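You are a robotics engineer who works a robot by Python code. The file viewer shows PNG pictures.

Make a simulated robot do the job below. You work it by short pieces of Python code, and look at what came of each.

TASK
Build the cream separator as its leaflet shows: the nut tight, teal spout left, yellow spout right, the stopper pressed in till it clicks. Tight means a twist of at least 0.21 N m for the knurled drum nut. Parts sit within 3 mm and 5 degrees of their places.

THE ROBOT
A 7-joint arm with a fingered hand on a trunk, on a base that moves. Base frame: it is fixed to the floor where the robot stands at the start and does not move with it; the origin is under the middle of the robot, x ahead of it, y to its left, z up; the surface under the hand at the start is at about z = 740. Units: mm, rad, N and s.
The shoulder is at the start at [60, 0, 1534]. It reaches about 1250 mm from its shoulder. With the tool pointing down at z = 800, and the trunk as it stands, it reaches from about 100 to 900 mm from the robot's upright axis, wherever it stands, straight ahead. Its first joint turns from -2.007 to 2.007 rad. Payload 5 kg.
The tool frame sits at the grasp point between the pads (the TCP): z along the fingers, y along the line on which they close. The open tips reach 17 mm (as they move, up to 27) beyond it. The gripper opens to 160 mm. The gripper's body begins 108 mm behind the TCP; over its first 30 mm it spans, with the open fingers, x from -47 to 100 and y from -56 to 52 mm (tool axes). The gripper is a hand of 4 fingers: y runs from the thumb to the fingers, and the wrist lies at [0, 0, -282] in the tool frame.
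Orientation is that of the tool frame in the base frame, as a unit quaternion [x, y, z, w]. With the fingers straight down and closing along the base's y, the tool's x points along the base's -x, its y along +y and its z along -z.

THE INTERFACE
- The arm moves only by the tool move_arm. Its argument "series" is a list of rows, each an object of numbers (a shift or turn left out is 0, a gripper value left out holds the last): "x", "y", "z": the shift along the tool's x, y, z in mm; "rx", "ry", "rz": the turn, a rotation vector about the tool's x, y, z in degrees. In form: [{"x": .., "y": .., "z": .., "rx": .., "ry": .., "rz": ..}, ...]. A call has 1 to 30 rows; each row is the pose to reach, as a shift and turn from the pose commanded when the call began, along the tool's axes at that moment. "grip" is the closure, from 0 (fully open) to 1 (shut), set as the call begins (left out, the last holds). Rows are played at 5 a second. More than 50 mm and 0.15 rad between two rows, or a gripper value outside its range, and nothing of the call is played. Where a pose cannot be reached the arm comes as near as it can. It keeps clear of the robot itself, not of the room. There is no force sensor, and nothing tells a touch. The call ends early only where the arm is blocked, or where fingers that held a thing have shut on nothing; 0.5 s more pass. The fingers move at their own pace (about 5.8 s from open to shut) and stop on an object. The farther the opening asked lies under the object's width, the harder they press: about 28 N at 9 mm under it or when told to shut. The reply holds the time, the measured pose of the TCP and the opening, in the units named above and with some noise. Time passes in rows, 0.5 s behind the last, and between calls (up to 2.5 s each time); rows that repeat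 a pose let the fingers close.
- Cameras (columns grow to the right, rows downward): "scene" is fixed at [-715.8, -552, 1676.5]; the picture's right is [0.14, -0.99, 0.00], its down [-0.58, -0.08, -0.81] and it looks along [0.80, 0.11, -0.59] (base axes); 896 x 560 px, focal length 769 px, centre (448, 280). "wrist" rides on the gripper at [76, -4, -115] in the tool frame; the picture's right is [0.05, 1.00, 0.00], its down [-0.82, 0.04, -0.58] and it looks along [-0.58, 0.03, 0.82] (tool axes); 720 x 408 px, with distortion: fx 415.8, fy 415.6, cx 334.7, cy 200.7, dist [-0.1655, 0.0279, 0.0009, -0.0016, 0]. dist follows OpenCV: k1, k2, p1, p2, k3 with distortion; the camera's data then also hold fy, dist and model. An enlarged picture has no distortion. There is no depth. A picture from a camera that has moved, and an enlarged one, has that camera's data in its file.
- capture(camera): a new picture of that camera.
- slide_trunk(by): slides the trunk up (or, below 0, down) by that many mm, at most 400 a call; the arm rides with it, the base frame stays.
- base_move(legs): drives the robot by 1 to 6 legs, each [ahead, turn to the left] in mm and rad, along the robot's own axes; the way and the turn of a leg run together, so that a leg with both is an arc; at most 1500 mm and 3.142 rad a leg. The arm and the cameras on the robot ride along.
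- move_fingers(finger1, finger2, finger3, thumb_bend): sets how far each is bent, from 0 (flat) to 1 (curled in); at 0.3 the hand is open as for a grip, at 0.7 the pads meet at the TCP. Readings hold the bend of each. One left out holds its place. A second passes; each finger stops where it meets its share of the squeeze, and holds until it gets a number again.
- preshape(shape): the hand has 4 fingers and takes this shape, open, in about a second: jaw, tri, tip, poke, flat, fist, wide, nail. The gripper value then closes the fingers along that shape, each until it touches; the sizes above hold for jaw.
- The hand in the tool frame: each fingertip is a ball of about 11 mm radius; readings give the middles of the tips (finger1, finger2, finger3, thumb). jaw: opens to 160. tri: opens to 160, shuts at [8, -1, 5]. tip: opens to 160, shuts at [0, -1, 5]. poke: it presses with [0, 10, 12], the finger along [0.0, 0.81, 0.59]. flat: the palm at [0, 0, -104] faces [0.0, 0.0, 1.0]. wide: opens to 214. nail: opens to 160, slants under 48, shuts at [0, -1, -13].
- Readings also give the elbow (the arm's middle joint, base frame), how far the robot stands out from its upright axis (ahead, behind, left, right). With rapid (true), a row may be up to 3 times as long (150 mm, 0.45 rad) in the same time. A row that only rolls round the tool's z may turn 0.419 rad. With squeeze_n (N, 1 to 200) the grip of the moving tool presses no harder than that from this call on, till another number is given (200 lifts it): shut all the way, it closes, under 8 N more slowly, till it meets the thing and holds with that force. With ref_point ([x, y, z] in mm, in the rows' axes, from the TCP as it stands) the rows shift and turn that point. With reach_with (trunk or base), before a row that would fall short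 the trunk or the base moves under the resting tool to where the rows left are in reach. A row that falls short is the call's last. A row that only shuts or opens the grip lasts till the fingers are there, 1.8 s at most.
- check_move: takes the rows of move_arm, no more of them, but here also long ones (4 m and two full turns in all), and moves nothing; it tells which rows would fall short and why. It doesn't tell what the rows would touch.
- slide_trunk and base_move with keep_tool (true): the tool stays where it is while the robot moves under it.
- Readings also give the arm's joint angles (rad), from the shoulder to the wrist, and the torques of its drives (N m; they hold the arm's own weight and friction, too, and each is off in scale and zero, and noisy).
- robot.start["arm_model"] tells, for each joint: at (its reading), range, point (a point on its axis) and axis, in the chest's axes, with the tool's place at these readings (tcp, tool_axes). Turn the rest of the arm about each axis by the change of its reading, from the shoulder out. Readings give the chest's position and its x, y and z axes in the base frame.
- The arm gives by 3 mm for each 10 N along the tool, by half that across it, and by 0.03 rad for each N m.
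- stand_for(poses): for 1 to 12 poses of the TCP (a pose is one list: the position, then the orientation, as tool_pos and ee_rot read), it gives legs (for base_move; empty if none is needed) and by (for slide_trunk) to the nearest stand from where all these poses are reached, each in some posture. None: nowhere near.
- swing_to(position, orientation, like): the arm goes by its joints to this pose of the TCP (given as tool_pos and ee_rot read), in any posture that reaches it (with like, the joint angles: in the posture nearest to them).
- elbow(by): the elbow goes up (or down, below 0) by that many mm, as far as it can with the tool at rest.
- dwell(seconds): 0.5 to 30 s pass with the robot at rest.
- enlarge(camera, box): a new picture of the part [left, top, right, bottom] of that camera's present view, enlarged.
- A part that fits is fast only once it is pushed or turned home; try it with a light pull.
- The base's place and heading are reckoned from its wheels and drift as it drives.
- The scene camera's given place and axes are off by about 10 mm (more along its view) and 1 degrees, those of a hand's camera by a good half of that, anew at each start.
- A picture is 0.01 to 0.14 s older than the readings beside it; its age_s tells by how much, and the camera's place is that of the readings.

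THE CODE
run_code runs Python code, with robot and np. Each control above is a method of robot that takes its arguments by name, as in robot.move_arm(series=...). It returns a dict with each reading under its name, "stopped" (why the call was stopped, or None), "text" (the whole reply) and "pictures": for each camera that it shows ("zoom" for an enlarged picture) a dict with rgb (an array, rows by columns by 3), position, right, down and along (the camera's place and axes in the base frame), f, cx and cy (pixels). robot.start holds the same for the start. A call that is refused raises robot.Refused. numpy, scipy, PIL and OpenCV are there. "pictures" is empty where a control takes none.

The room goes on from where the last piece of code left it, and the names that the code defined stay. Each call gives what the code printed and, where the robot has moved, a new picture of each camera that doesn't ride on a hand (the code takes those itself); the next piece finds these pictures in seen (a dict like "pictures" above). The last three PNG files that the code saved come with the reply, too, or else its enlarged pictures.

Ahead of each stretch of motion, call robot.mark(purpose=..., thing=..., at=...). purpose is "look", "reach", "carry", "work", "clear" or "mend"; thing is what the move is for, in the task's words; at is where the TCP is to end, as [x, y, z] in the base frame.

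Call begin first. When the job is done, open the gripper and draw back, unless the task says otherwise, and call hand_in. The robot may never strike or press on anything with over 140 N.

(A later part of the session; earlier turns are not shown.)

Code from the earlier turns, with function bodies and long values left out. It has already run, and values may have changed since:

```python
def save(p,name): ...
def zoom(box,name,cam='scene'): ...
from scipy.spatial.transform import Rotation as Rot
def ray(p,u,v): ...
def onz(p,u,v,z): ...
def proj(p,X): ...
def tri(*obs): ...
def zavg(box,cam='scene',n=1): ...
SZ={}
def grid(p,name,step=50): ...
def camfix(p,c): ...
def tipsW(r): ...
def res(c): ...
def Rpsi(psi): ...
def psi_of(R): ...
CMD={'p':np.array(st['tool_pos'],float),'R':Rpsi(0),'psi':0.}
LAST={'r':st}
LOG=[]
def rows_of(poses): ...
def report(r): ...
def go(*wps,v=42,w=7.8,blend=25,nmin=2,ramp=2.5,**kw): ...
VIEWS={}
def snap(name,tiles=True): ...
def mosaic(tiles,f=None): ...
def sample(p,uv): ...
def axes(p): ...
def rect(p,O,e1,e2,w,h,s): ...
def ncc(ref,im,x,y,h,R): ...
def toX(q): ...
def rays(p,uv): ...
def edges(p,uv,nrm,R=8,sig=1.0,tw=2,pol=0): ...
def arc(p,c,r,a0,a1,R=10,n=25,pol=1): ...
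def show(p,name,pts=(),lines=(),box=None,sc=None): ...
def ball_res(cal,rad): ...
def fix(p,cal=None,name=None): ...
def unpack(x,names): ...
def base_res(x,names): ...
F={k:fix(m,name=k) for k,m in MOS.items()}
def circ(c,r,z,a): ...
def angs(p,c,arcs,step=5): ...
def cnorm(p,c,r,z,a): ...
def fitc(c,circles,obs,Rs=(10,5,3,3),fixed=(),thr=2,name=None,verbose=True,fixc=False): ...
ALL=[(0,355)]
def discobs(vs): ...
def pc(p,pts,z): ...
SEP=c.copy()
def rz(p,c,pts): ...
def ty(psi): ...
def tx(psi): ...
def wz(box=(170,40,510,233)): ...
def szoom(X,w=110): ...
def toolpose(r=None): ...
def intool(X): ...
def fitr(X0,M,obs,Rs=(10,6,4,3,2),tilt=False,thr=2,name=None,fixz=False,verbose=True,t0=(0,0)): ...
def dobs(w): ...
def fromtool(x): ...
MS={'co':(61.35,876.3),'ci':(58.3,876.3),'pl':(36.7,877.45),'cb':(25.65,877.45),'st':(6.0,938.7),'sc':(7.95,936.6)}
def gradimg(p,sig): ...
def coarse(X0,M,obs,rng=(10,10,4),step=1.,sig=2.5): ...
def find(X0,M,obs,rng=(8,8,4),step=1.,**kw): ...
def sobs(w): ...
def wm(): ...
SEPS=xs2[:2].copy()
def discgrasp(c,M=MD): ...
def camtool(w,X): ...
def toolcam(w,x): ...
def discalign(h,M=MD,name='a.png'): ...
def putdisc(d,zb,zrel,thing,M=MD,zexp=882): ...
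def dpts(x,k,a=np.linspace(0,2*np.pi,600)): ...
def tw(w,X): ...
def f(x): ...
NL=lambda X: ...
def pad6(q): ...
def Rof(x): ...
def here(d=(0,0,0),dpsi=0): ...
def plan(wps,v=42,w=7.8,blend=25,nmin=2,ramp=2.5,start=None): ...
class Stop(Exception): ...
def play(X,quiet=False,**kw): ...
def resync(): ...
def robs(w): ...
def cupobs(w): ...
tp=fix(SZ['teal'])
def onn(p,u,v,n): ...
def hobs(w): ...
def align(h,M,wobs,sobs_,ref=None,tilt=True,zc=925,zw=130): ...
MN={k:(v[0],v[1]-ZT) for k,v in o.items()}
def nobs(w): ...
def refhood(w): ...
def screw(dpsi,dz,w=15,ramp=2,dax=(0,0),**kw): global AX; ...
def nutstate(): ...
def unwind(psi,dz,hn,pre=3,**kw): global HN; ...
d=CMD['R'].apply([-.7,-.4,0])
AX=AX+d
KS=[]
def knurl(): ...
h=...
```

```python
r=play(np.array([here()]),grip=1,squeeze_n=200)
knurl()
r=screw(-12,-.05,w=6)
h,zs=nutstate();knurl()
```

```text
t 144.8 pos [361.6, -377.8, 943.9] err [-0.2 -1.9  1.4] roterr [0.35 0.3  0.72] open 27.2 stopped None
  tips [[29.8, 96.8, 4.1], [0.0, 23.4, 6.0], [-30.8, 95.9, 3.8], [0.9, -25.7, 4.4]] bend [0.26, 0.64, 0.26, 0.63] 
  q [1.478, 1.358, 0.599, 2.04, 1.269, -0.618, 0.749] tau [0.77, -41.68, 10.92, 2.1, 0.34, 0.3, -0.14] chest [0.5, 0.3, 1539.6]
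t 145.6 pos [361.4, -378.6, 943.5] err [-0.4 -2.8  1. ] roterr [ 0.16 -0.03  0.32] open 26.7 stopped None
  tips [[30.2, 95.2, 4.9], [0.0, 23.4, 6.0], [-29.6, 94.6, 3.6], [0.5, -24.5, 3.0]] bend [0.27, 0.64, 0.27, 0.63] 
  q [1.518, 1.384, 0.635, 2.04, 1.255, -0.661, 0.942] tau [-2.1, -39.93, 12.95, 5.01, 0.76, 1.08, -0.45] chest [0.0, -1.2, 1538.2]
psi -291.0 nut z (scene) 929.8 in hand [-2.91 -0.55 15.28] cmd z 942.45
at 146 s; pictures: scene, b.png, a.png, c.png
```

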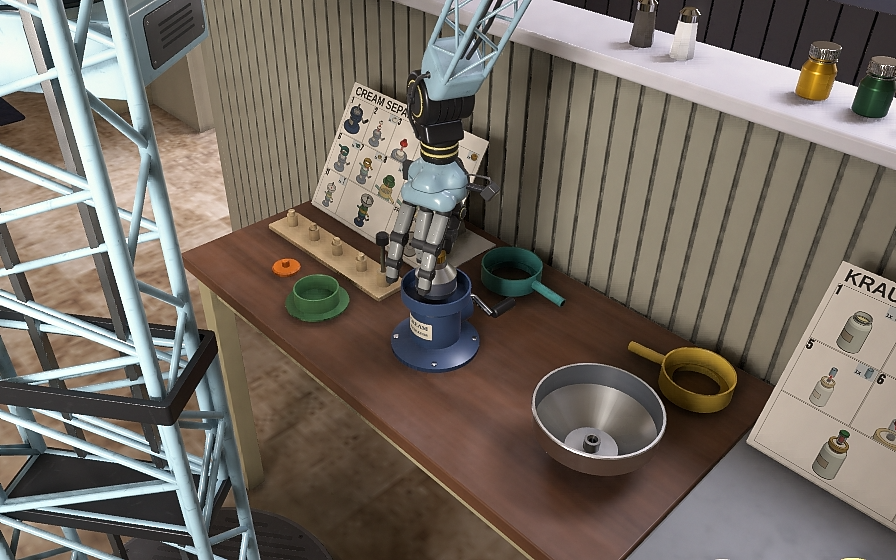

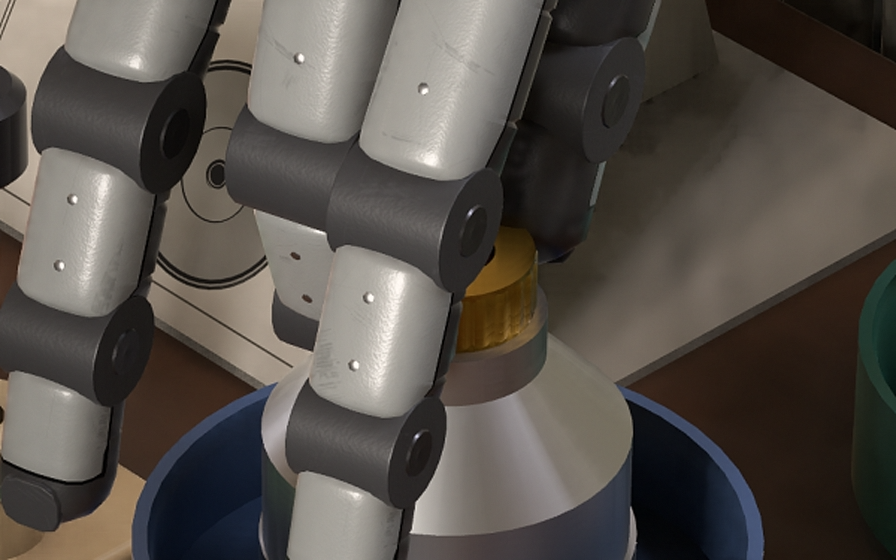

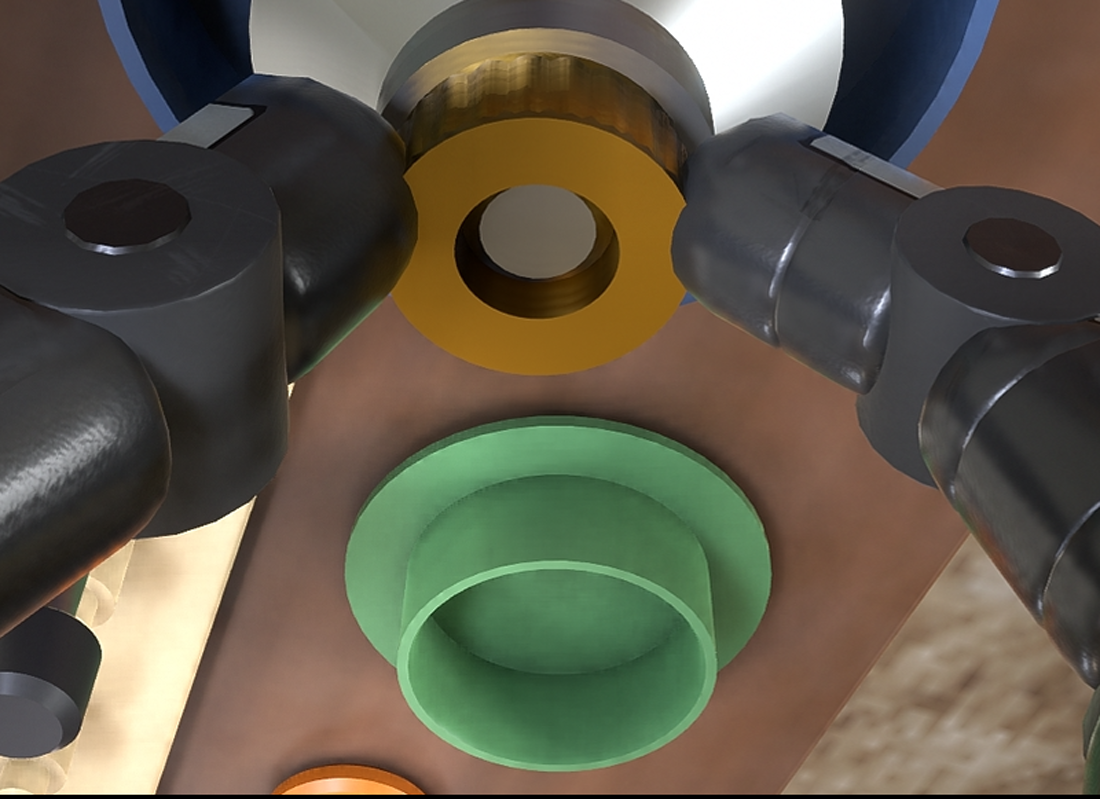

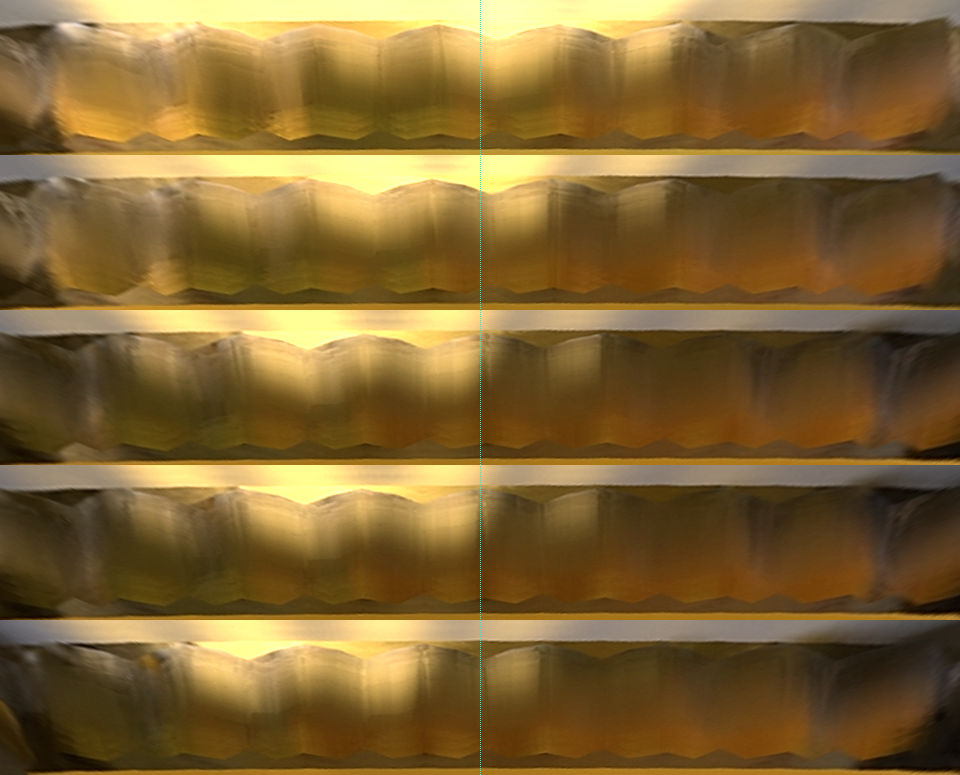

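```python
r=robot.preshape(shape='tri');LAST['r']=r
HN=np.array([10.,-1.5,0])
t=np.r_[(AX-Rpsi(-262).apply(HN))[:2],CMD['p'][2],-262]
r=play(plan([t],nmin=19),grip=.76)
w=wm();x=find(toolcam(w,[10,-1.5,15.3]),MN,nobs(w),rng=(5,5,3));h=camtool(w,x[:3]);print(h);show(w,'a.png')
```

```text
t 150.7 pos [359.6, -366.6, 944.0] err [ 0.  -0.3  1.5] roterr [ 0.09 -0.08 -0.13] open 37.4 stopped None
  tips [[29.7, 29.6, 6.2], [0.0, 28.6, 6.6], [-30.2, 124.6, -14.4], [-0.2, -32.1, 3.5]] bend [0.6, 0.61, 0.01, 0.6] 
  q [1.433, 1.333, 0.553, 2.061, 1.23, -0.569, 0.543] tau [1.0, -42.28, 10.21, 1.46, 0.06, 0.16, -0.32] chest [0.2, 0.1, 1540.6]
fit [ 361.52 -375.77  928.39    0.      0.  ] in 0.95 211 tool [ 9.37 -0.62 15.6 ]
[ 9.3773 -1.1432 16.5344]
at 151 s; pictures: scene, a.png
```

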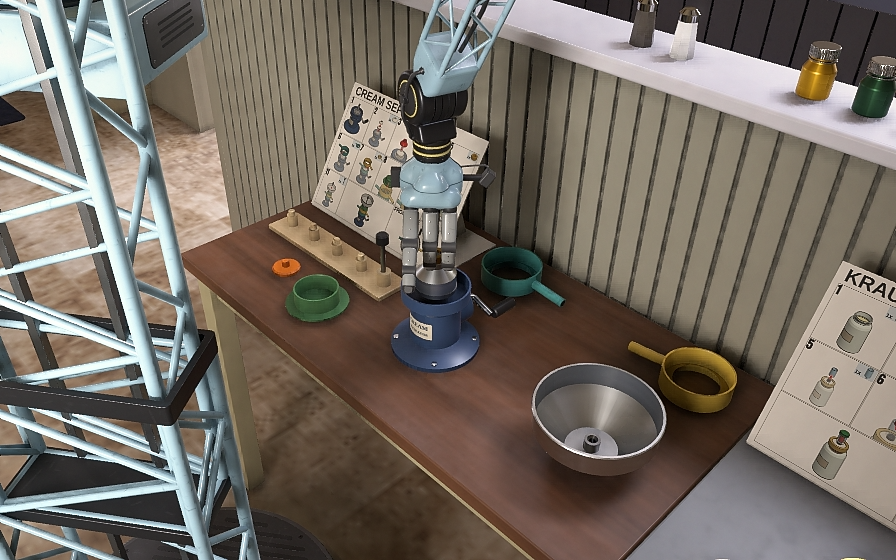

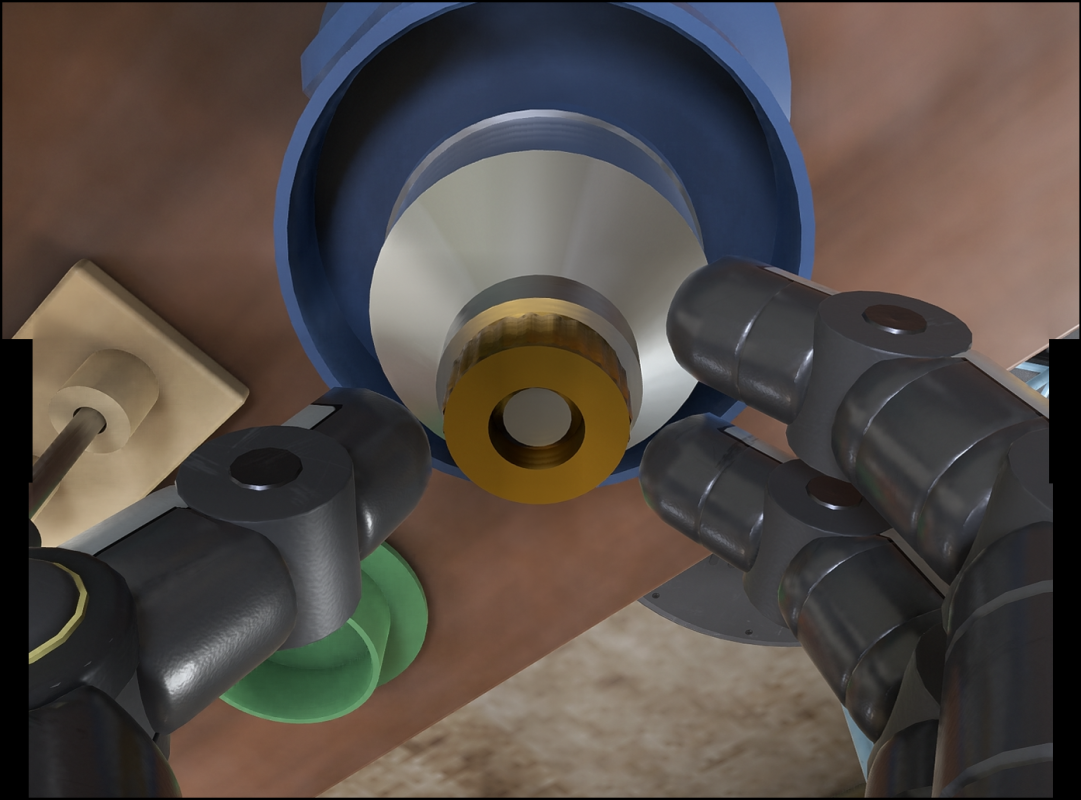

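```python
def knurl():
    w=wm();x=find(toolcam(w,h),MN,nobs(w)[1:],rng=(3,3,2),verbose=False);hh=camtool(w,x[:3]);print('in hand',hh)
    a=np.radians(np.arange(-90,30,.125));zz=np.arange(-1.5,14,.1)
    X=np.stack([hh[0]+16.1*np.cos(a)[None]+0*zz[:,None],hh[1]+16.1*np.sin(a)[None]+0*zz[:,None],hh[2]-zz[:,None]+0*a[None]],-1)
    z_=fix(zavg([270,120,390,188],'wrist',4));KS.append(sample(z_,proj(z_,tw(z_,X.reshape(-1,3))).reshape(*X.shape[:2],2)))
    im=np.clip(np.vstack(KS[-5:])*1.8,0,255).astype(np.uint8);im[::2,480]=[0,255,255];save({'rgb':im},'c.png');show(w,'a.png',box=[300,300,1100,900]);return hh
KS=[]
r=play(np.array([here(CMD['R'].apply([-2,0,1]))]*6),grip=1)
HN=np.array([11.6,-1.3,0]);AX=CMD['p']+CMD['R'].apply(HN);h=np.array([11.4,-1.2,15.5])
h=knurl()
r=screw(-10,0,w=4)
h=knurl()
```

```text
t 152.4 pos [359.5, -364.9, 944.4] err [ 0.2 -0.5  2.9] roterr [ 0.16  0.01 -0.13] open 19.1 stopped None
  tips [[30.7, 15.6, 6.3], [0.6, 19.4, 6.1], [-29.9, 121.5, -11.9], [0.1, -23.2, 4.1]] bend [0.68, 0.66, 0.05, 0.64] 
  q [1.433, 1.335, 0.553, 2.065, 1.223, -0.572, 0.553] tau [0.74, -42.54, 10.69, 0.08, -0.45, 0.33, -0.45] chest [0.2, 0.2, 1540.5]
in hand [11.3646 -1.5334 15.6478]
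t 153.7 pos [361.3, -364.6, 944.3] err [-0.  -0.6  2.8] roterr [-0.48  0.33  0.54] open 17.7 stopped None
  tips [[30.2, 14.9, 5.9], [0.0, 18.2, 7.0], [-30.5, 95.2, 4.6], [-0.4, -22.8, 3.0]] bend [0.68, 0.66, 0.26, 0.64] 
  q [1.457, 1.356, 0.588, 2.066, 1.213, -0.625, 0.71] tau [2.48, -43.36, 10.7, -0.28, -0.26, -0.05, -0.07] chest [-0.7, 0.4, 1539.2]
in hand [11.8637 -1.4224 15.5129]
at 154 s; pictures: scene, c.png, a.png
```

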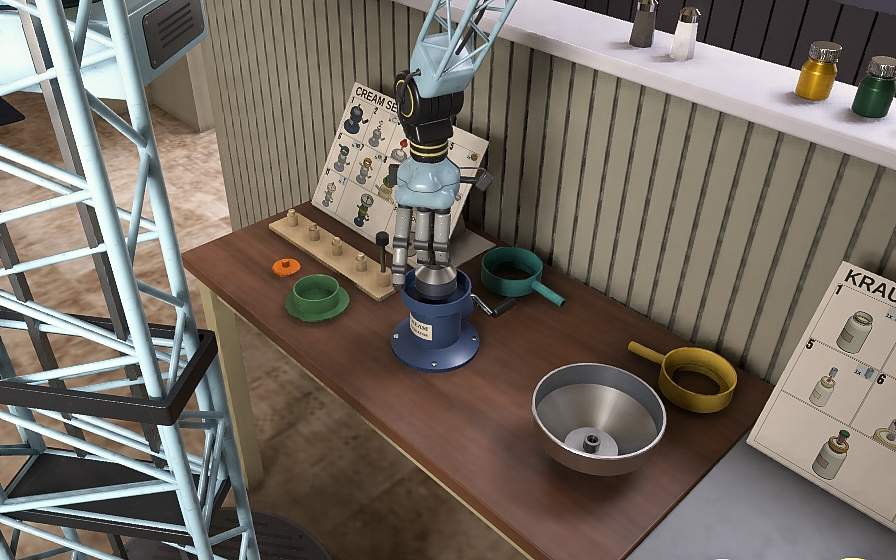

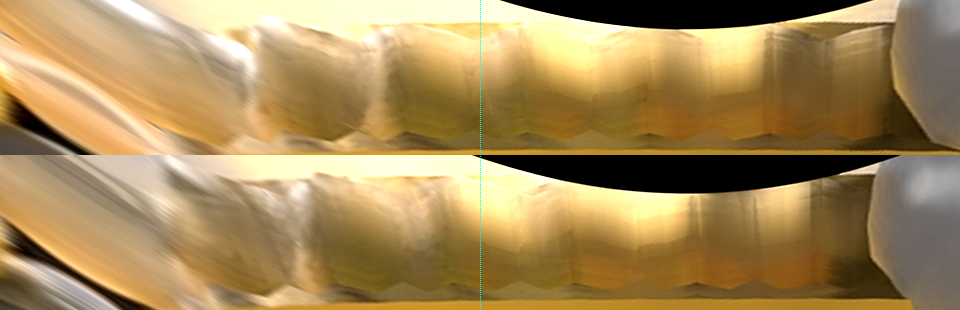

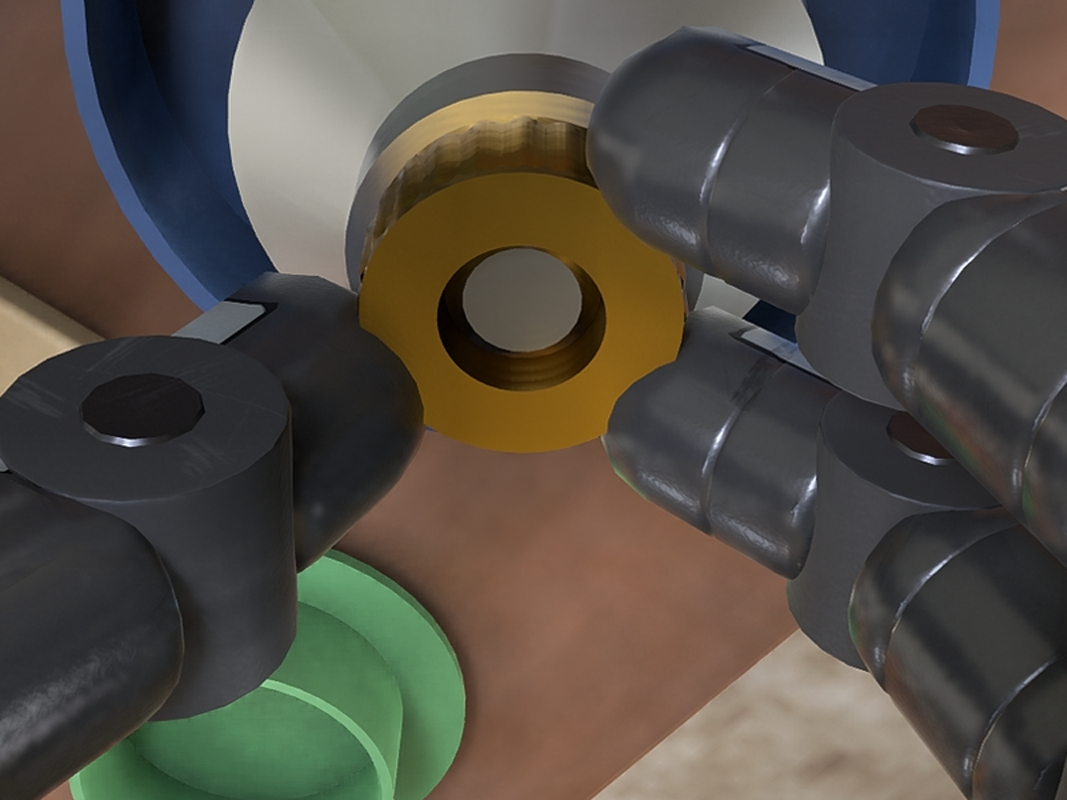

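```python
r=screw(-11,0,w=6)
h=knurl()
am=robot.start['arm_model']
def fk(q):
    R=np.eye(3);t=np.zeros(3);A=[];Pn=[]
    for qi,q0,p,a in zip(q,am['at'],np.array(am['point']),np.array(am['axis'])):
        A.append(R@a);Pn.append(R@p+t);Ri=Rot.from_rotvec(a/np.linalg.norm(a)*(qi-q0)).as_matrix();t=t+R@(p-Ri@p);R=R@Ri
    return np.array(A),np.array(Pn),R@np.array(am['tcp'])+t,R
for c_,l in LOG[-14:]: print(round(c_['psi']),l['joint torques'],round((psi_of(Rot.from_quat(l['ee_rot']))-c_['psi']+180)%360-180,2))
```

```text
t 154.5 pos [364.1, -364.6, 943.7] err [ 0.6 -0.5  2.2] roterr [-0.41  0.7   0.34] open 17.6 stopped None
  tips [[30.1, 12.7, 6.6], [0.3, 19.1, 6.1], [-30.5, 95.2, 4.6], [-0.4, -22.8, 3.0]] bend [0.69, 0.66, 0.26, 0.64] 
  q [1.484, 1.377, 0.621, 2.058, 1.234, -0.665, 0.862] tau [0.49, -41.0, 10.19, 2.55, 0.28, 0.72, 0.04] chest [-0.9, -1.1, 1538.3]
in hand [10.9083 -1.809  15.4984]
-380 [1.72, -42.7, 15.92, 1.43, -1.17, -0.11, -0.29] -0.04
-365 [0.48, -39.47, 14.3, 3.65, -0.02, 0.11, -0.27] 0.07
50 [0.87, -43.12, -0.06, 0.14, -0.05, 0.29, -0.37] 0.31
50 [1.41, -46.14, -0.82, -0.53, -0.06, 0.24, -0.27] 0.05
-190 [-0.42, -45.8, 7.74, -1.89, -0.3, 0.56, -0.4] -0.33
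-235 [1.05, -45.24, 8.13, 0.02, -0.12, -0.45, -0.4] 0.13
-257 [1.63, -45.02, 10.93, 0.23, -0.31, -0.32, -0.35] 0.49
-279 [1.59, -42.8, 11.47, 1.85, 0.25, 0.56, -0.13] 0.81
-279 [0.77, -41.68, 10.92, 2.1, 0.34, 0.3, -0.14] 0.72
-291 [-2.1, -39.93, 12.95, 5.01, 0.76, 1.08, -0.45] 0.32
-262 [1.0, -42.28, 10.21, 1.46, 0.06, 0.16, -0.32] -0.13
-262 [0.74, -42.54, 10.69, 0.08, -0.45, 0.33, -0.45] -0.13
-272 [2.48, -43.36, 10.7, -0.28, -0.26, -0.05, -0.07] 0.54
-283 [0.49, -41.0, 10.19, 2.55, 0.28, 0.72, 0.04] 0.34
at 154 s; pictures: scene, c.png, a.png
```

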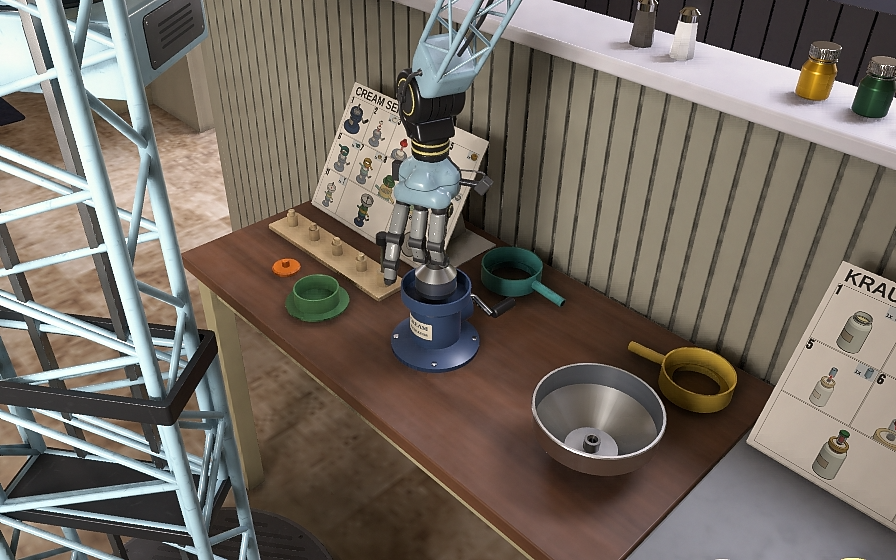

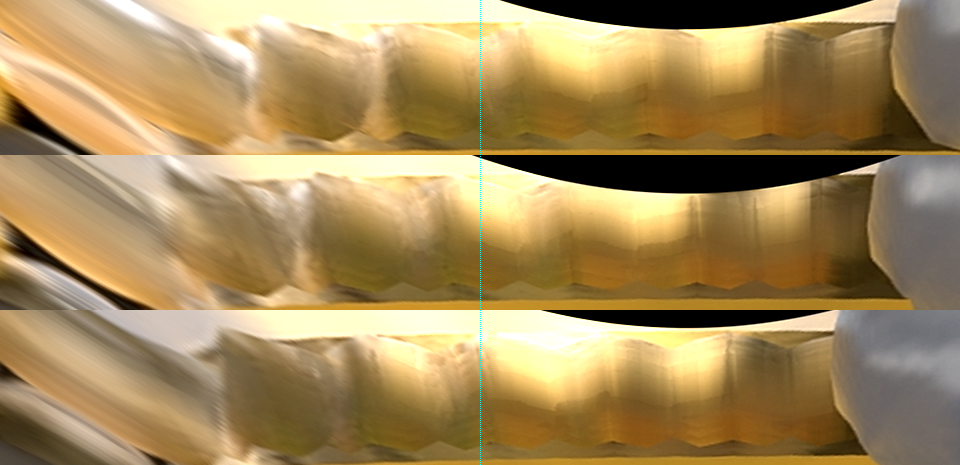

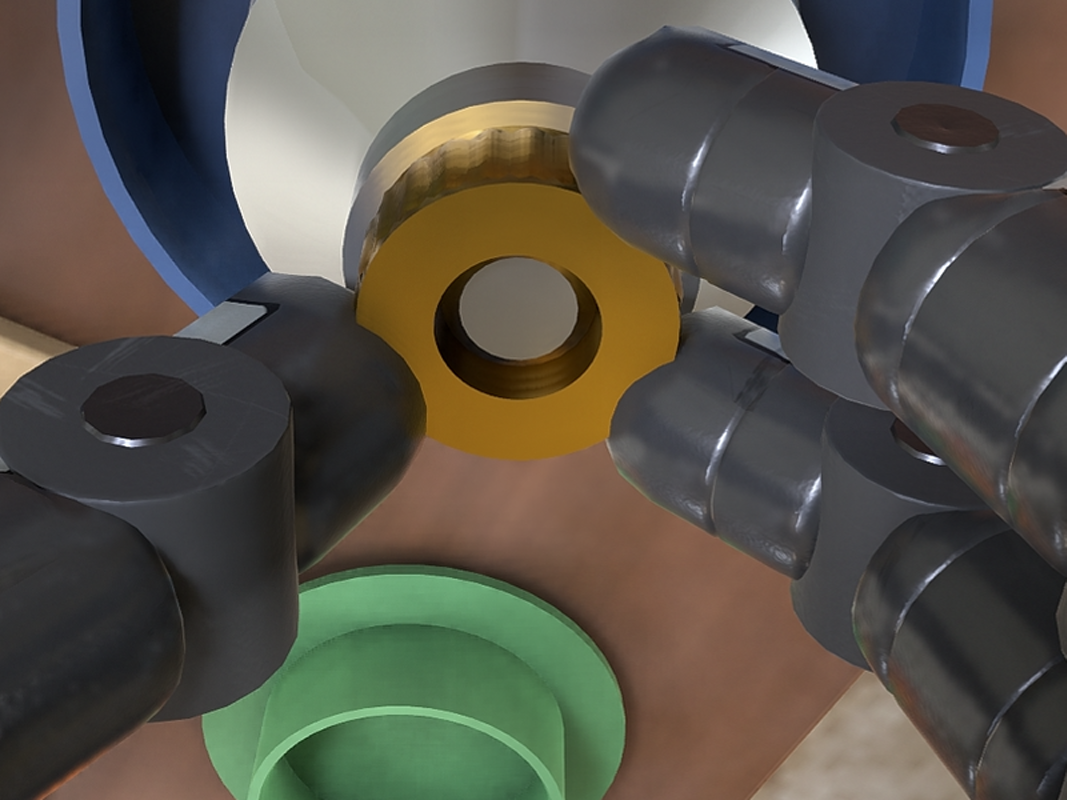

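```python
for i in range(2):
    r=robot.dwell(seconds=.5);LAST['r']=r;print(r['joint torques'],round(r['joint torques'][6]+.316,2))
h=knurl()
def ringfit(p,pts,ptsb):
    f=lambda z:pc(p,pts,z)[1]-61.35
    from scipy.optimize import brentq
    z=brentq(f,700,850);c,_=pc(p,pts,z);print('by radius',c,z,rz(p,c,ptsb));return c,z
c,z=ringfit(tp,[(94,180),(320,51),(580,205),(360,332),(180,285)],[(88,300),(200,420),(567,335),(360,450)])
wt=fix(mosaic(VIEWS['t1']['tiles']));xs=find([361,-377,-1],MS,cupobs(wt)[:2],rng=(6,6,3));wt['position']=wt['position']+np.r_[SEPS,0]-xs[:3];F['t1']=wt
MT={'t':(61.35,0),'ti':(58.3,0)}
x=find(np.r_[c,z],MT,[(tp,'t',ALL),(tp,'ti',ALL),(wt,'t',ALL),(wt,'ti',ALL),(F['s1'],'t',ALL),(F['s1'],'ti',ALL)],rng=(12,8,10),name='a.png');XT=x[:3]
print('outer wall bottom',rz(tp,XT,[(88,300),(200,420),(567,335),(360,450)]),'inner cone top',rz(tp,XT,[(173,255),(320,172),(490,270),(220,195)]),NL(XT))
show(wt,'b.png',sc=.5);yp=fix(SZ['yellow']);save(yp,'c.png')
```

```text
[0.06, -39.46, 11.77, 3.58, 0.3, 0.93, 0.05] 0.37
[0.72, -39.4, 11.51, 4.18, 0.36, 0.88, -0.04] 0.28
in hand [10.9408 -1.7827 15.4546]
by radius [ 579.1752 -494.9284] 793.0828129417532 [ 60.99 756.28]
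fit [ 361.57 -376.45   -1.31    0.      0.  ] in 0.99 85 tool [  2.98  -9.85 945.03]
fit [ 587.27 -494.47  787.86    0.      0.  ] in 0.93 510 tool [  76.99 -247.59  154.04]
outer wall bottom [ 61.31 750.43] inner cone top [ 40.3  764.03] (767, -41, 788)
at 155 s; pictures: scene, a.png, b.png, c.png
```

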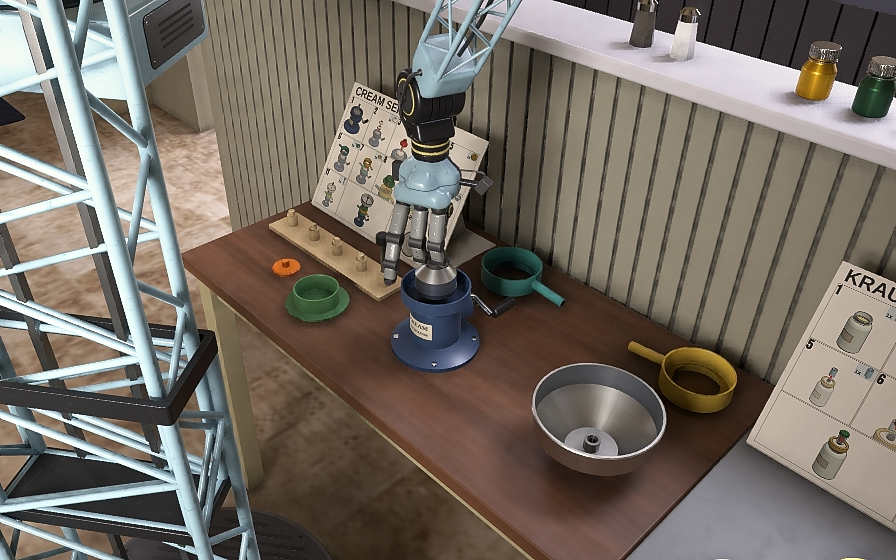

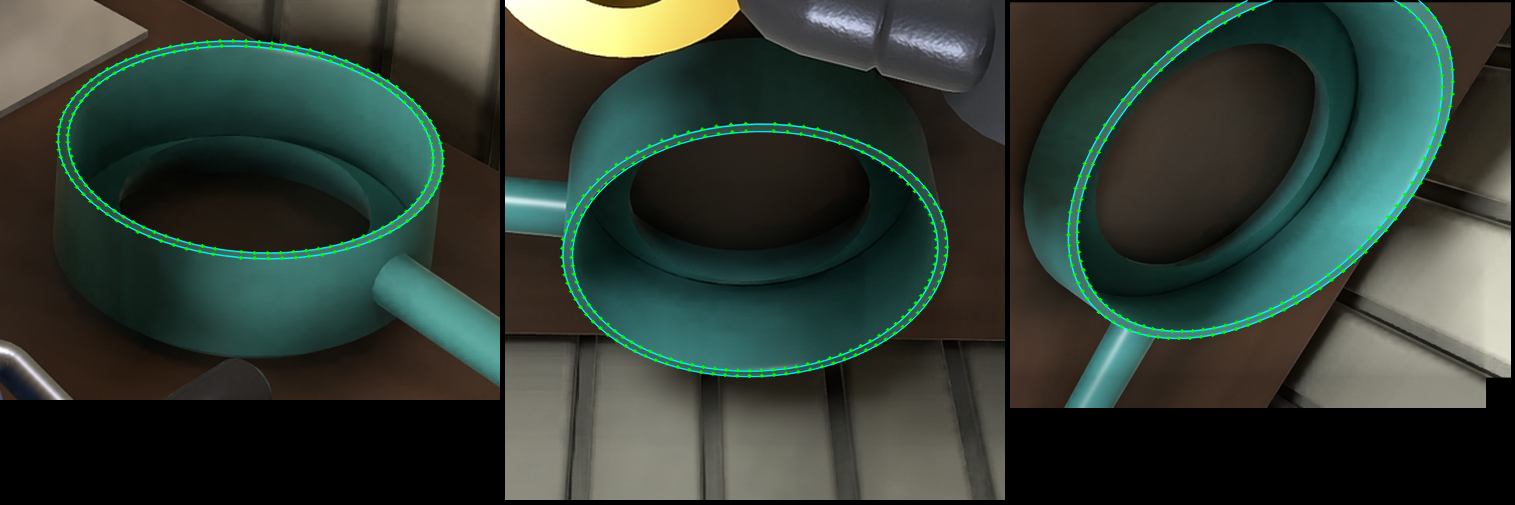

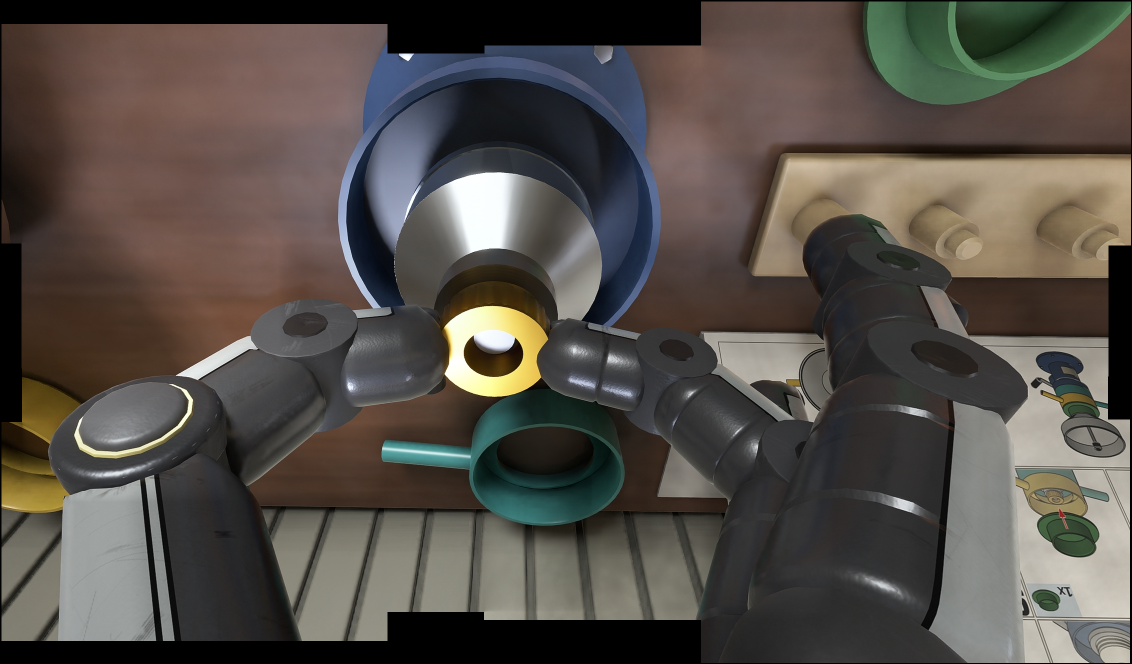

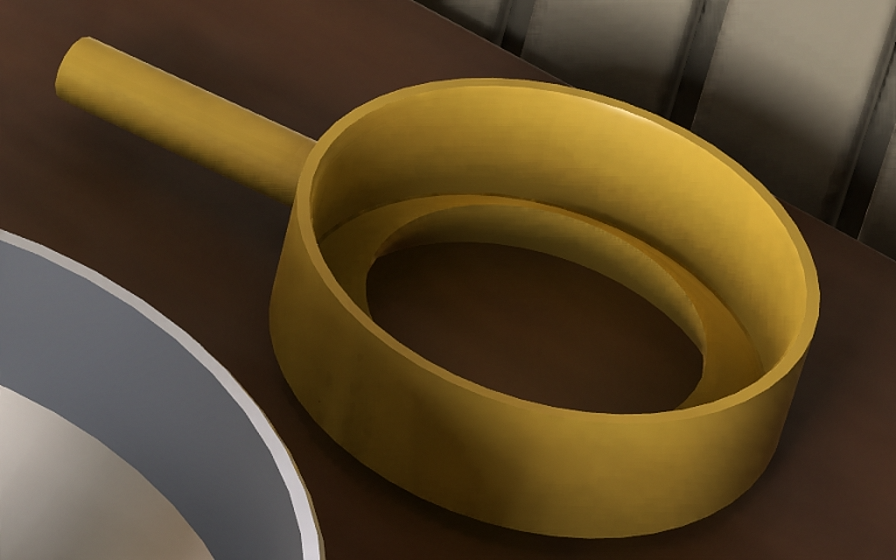

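```python
tip_,e=tri((tp,744,506),(wt,770,902));azT=np.degrees(np.arctan2(*(tip_-XT)[1::-1]));print(tip_,e,azT,np.linalg.norm((tip_-XT)[:2]))
def XY(n,l): return np.array([n*.7986+l*.6018,-n*.6018+l*.7986])
psi=azT-180;g=np.r_[XT[:2]+[-6.5,-2.5]-2*XY(1,0),777]
X=plan([here([0,0,40]),(*XY(650,-60),975,psi),(*g[:2],850,psi),(*g[:2],815,psi)],blend=[15,60,25],v=32,ramp=3)
ck=robot.check_move(series=rows_of([(x[:3],Rof(x)) for x in X]+[(g,Rpsi(psi))]));print(ck['text']);assert 'every row' in ck['text']
robot.mark(purpose='clear',thing='knurled drum nut',at=[363,-365,980])
r=robot.preshape(shape='jaw');LAST['r']=r
robot.mark(purpose='reach',thing='teal spout',at=g.tolist())
r=play(X,grip=.13)
def wfull(name=None):
    snap(name or 'tmp');return fix(mosaic(VIEWS[name or 'tmp']['tiles']))
w=wfull('tl');show(w,'b.png',sc=.5)
MT.update(b=(61.3,-37.4),c=(40.3,-23.8))
def tobs(w): return [(w,'t',[(-60,60),(130,230)]),(w,'ti',[(-60,60),(130,230)]),(w,'b',[(-40,40)])]
x=find(toolcam(w,[0,-2,31]),MT,tobs(w),rng=(8,8,5),name='a.png');h=camtool(w,x[:3]);print(h);save(szoom(np.r_[SEP,915],110),'c.png')
```

```text
[ 508.1577 -602.3963  760.3274] [np.float64(0.3176982513446646), np.float64(0.317698251344828)] -126.24054097857898 133.81461433855998
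every row is in reach
fingertips at the last pose, as now bent (base frame): [[551.0, -513.0, 772.0], [564.0, -485.0, 772.0], [521.0, -416.0, 774.0], [597.0, -509.0, 775.0]]
t 159.6 pos [579.3, -496.3, 816.3] err [ 0.1 -0.5  1.3] roterr [-0.1   0.2   0.34] open 137.8 stopped None
  tips [[30.3, 80.9, 6.5], [0.1, 79.6, 5.8], [-29.7, 79.8, 5.9], [-0.2, -81.5, 4.4]] bend [0.35, 0.35, 0.35, 0.36] 
  q [1.213, 1.742, 0.764, 1.185, 1.728, -0.764, 0.606] tau [1.55, -51.34, 12.23, -2.87, -0.07, 0.02, -0.38] chest [-1.0, 0.0, 1541.9]
fit [ 582.52 -497.52  785.73    0.      0.  ] in 0.99 133 tool [-1.01 -3.37 30.56]
[-1.2123 -5.1781 31.1849]
at 160 s; pictures: scene, b.png, a.png, c.png
```

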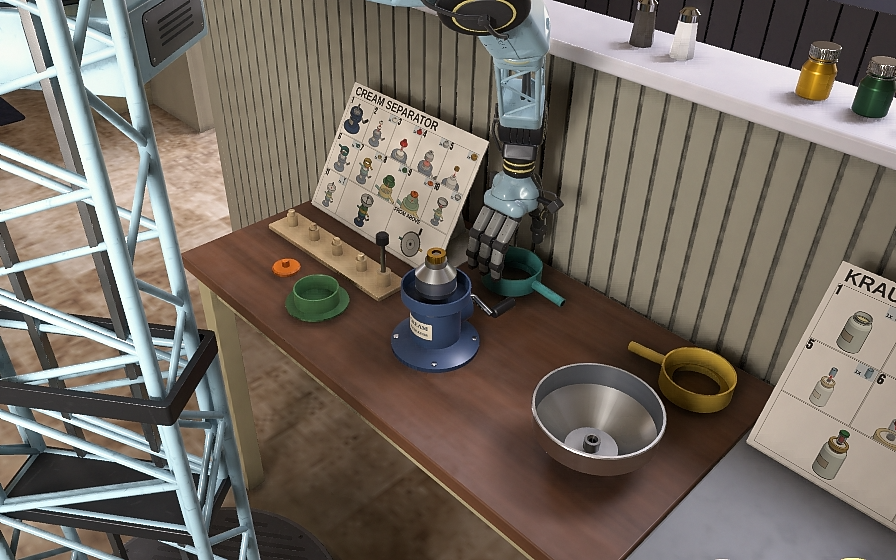

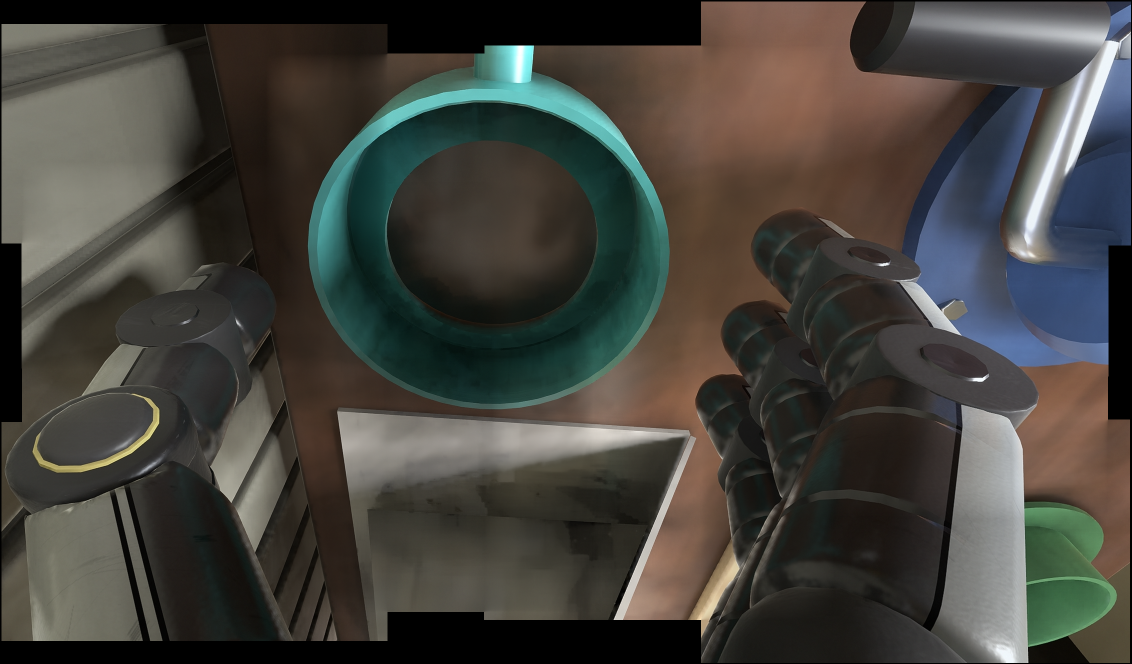

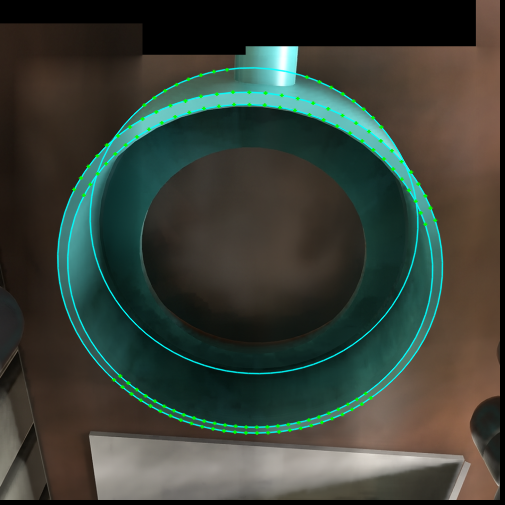

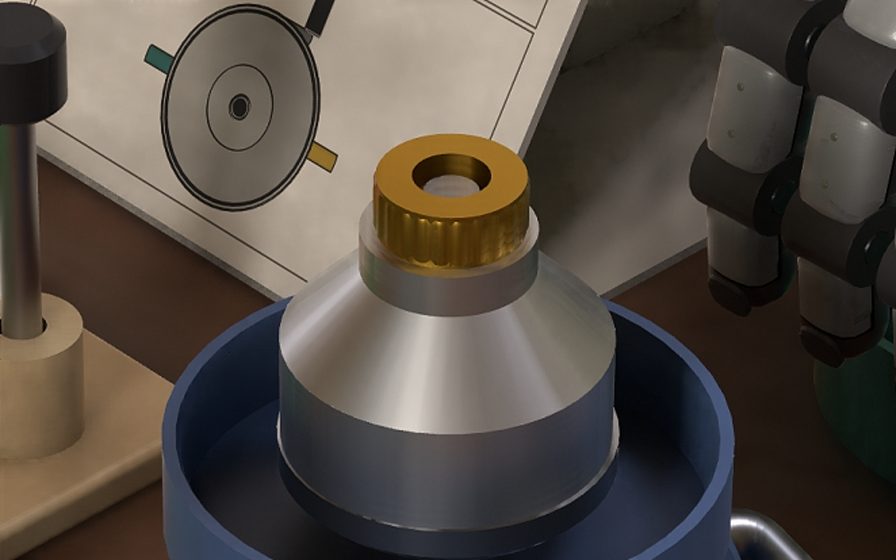

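```python
d=CMD['R'].apply(h-[0,-1.3,-8])
r=go(here([d[0],d[1],-10]),here(d),v=13,blend=6,quiet=True)
r=play(np.array([here()]*5),grip=1,squeeze_n=14)
w=wfull();show(w,'b.png',sc=.5)
x=find(toolcam(w,[0,-1,-8]),MT,tobs(w),rng=(5,5,4),name='a.png',tilt=True);h=camtool(w,x[:3]);print(h);save(szoom(XT,130),'c.png')
```

```text
t 163.8 pos [583.3, -498.0, 777.2] err [ 0.3 -0.9  1.4] roterr [-0.1   0.2   0.34] open 111.2 stopped None
  tips [[29.8, 61.1, 6.2], [0.2, 70.3, 5.9], [-29.5, 62.2, 6.3], [-0.3, -75.0, 3.9]] bend [0.44, 0.4, 0.44, 0.41] 
  q [1.183, 1.817, 0.768, 1.077, 1.738, -0.756, 0.553] tau [1.27, -51.61, 11.29, -2.38, -0.19, 0.21, -0.27] chest [-1.0, 0.1, 1541.8]
fit [ 585.84 -498.34  784.61   -0.12   -0.25] in 0.99 134 tool [-1.19 -2.24 -7.41]
[-0.0365 -2.281  -7.429 ]
at 164 s; pictures: scene, b.png, a.png, c.png
```

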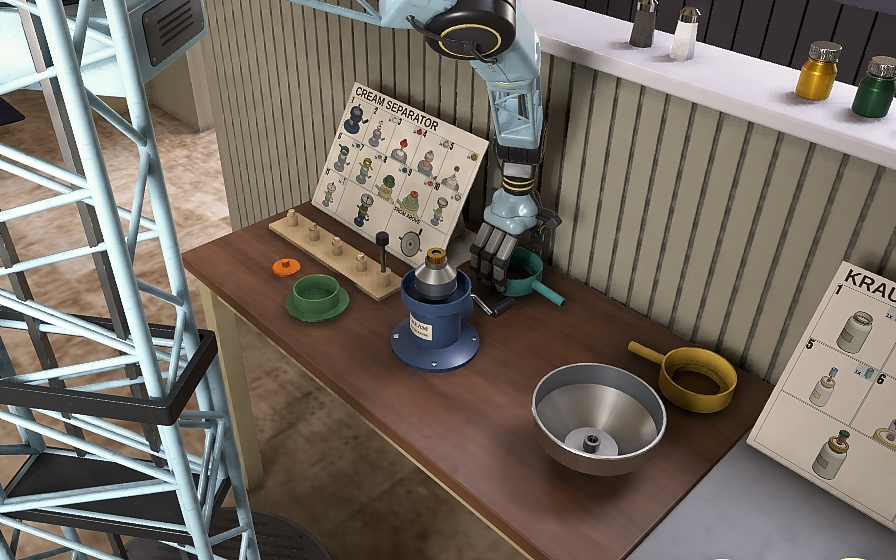

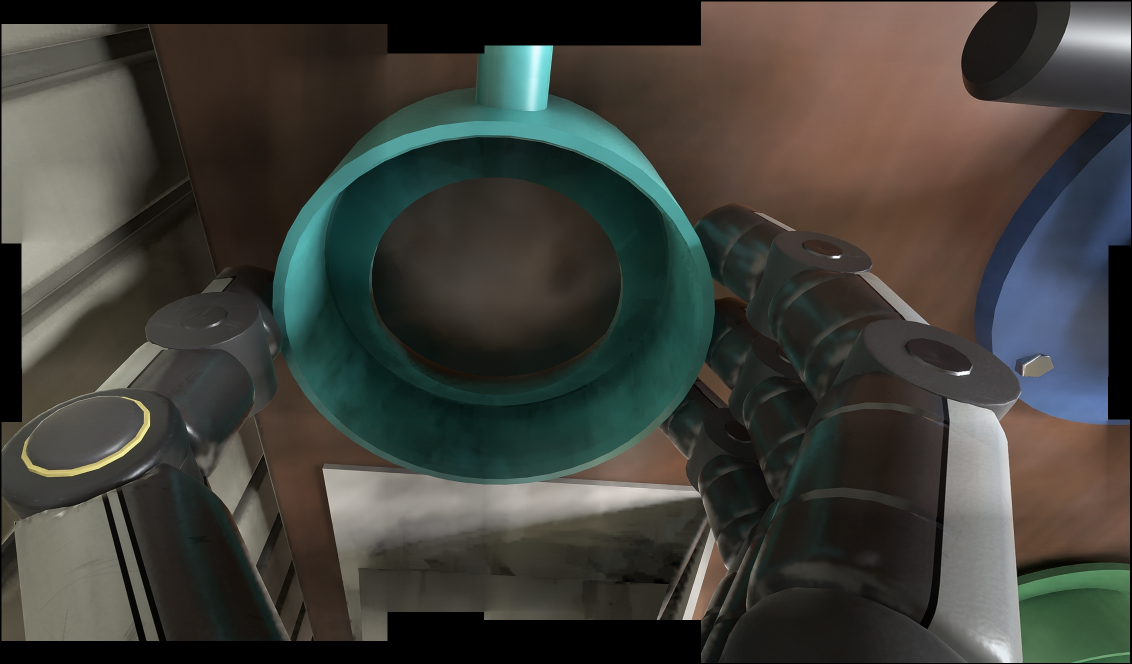

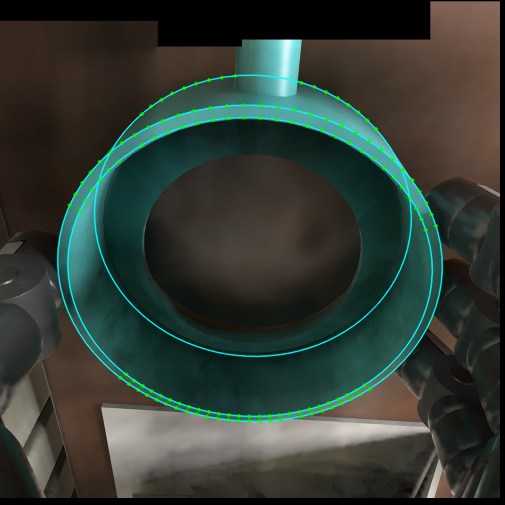

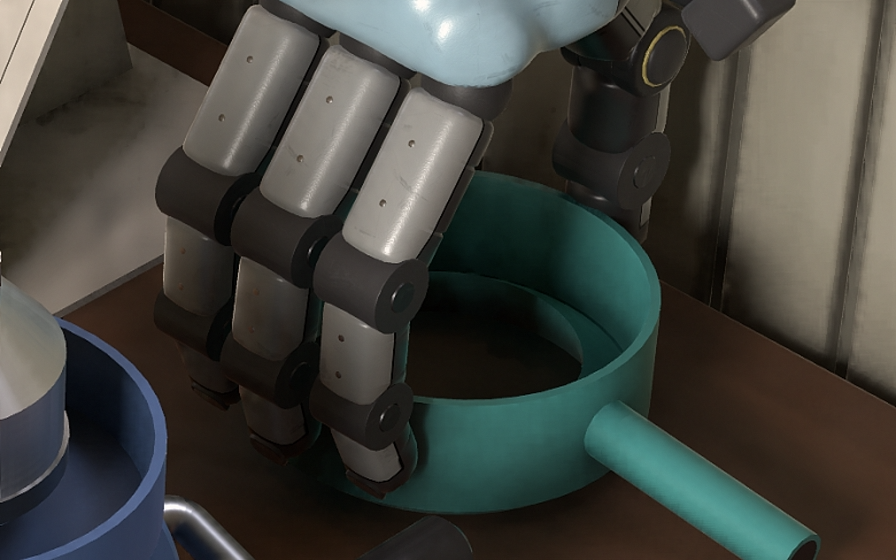

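```python
robot.mark(purpose='carry',thing='teal spout',at=[363,-378,904])
r=go(here([0,0,30]),v=14)
w=wfull();x=find(toolcam(w,h),MT,tobs(w),rng=(5,5,4),tilt=True);h2=camtool(w,x[:3]);print(h2);show(w,'c.png',sc=.4)
assert abs(x[3:]).max()<3 and np.linalg.norm(h2-h)<3
h=h2;SPC=np.array([361.6,-376.0,0]);psi=-126.9;t=SPC-Rpsi(psi).apply(h);p0=CMD['psi']
X=plan([here([-5,4,55]),(*XY(680,-55),965,p0+10),(*XY(610,-70),1012,p0+60),(t[0],t[1],1005,psi-10),(t[0],t[1],986,psi)],blend=[35,50,50,25],ramp=3.5,w=8.2)
ck=robot.check_move(series=rows_of([(x[:3],Rof(x)) for x in X[-30:]]));print(len(X),ck['text']);assert 'every row' in ck['text']
r=play(X)
w=wfull();show(w,'a.png',sc=.5);sc_=szoom(np.r_[SEP,940],200);save(sc_,'b.png')
```

```text
t 165.1 pos [584.0, -497.5, 807.1] err [ 1.  -0.4  1.3] roterr [-0.15  0.05  0.34] open 111.2 stopped None
  tips [[29.8, 61.1, 6.2], [0.2, 70.3, 5.9], [-29.5, 62.2, 6.3], [-0.3, -75.0, 3.9]] bend [0.44, 0.4, 0.44, 0.41] 
  q [1.203, 1.759, 0.764, 1.155, 1.733, -0.763, 0.593] tau [1.7, -49.91, 12.1, -3.14, 0.09, 0.0, -0.34] chest [-0.9, 0.0, 1541.8]
fit [ 583.57 -498.21  814.61   -0.11   -0.31] in 0.97 133 tool [ 0.85 -0.07 -7.5 ]
[-0.0132 -2.3027 -7.4028]
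28 every row is in reach
fingertips at the last pose, as now bent (base frame): [[431.0, -391.0, 981.0], [420.0, -420.0, 981.0], [396.0, -439.0, 981.0], [304.0, -333.0, 984.0]]
t 171.2 pos [363.3, -377.5, 987.3] err [-0.1 -0.1  1.3] roterr [ 0.    0.   -0.12] open 111.2 stopped None
  tips [[29.8, 61.1, 6.2], [0.2, 70.3, 5.9], [-29.5, 62.2, 6.3], [-0.3, -75.0, 3.9]] bend [0.44, 0.4, 0.44, 0.41] 
  q [1.461, 1.258, 0.597, 2.096, 1.332, -0.583, -1.897] tau [0.38, -41.25, 10.71, 0.48, -0.12, 0.05, -0.23] chest [-0.3, -0.5, 1540.0]
at 171 s; pictures: scene, c.png, a.png, b.png
```

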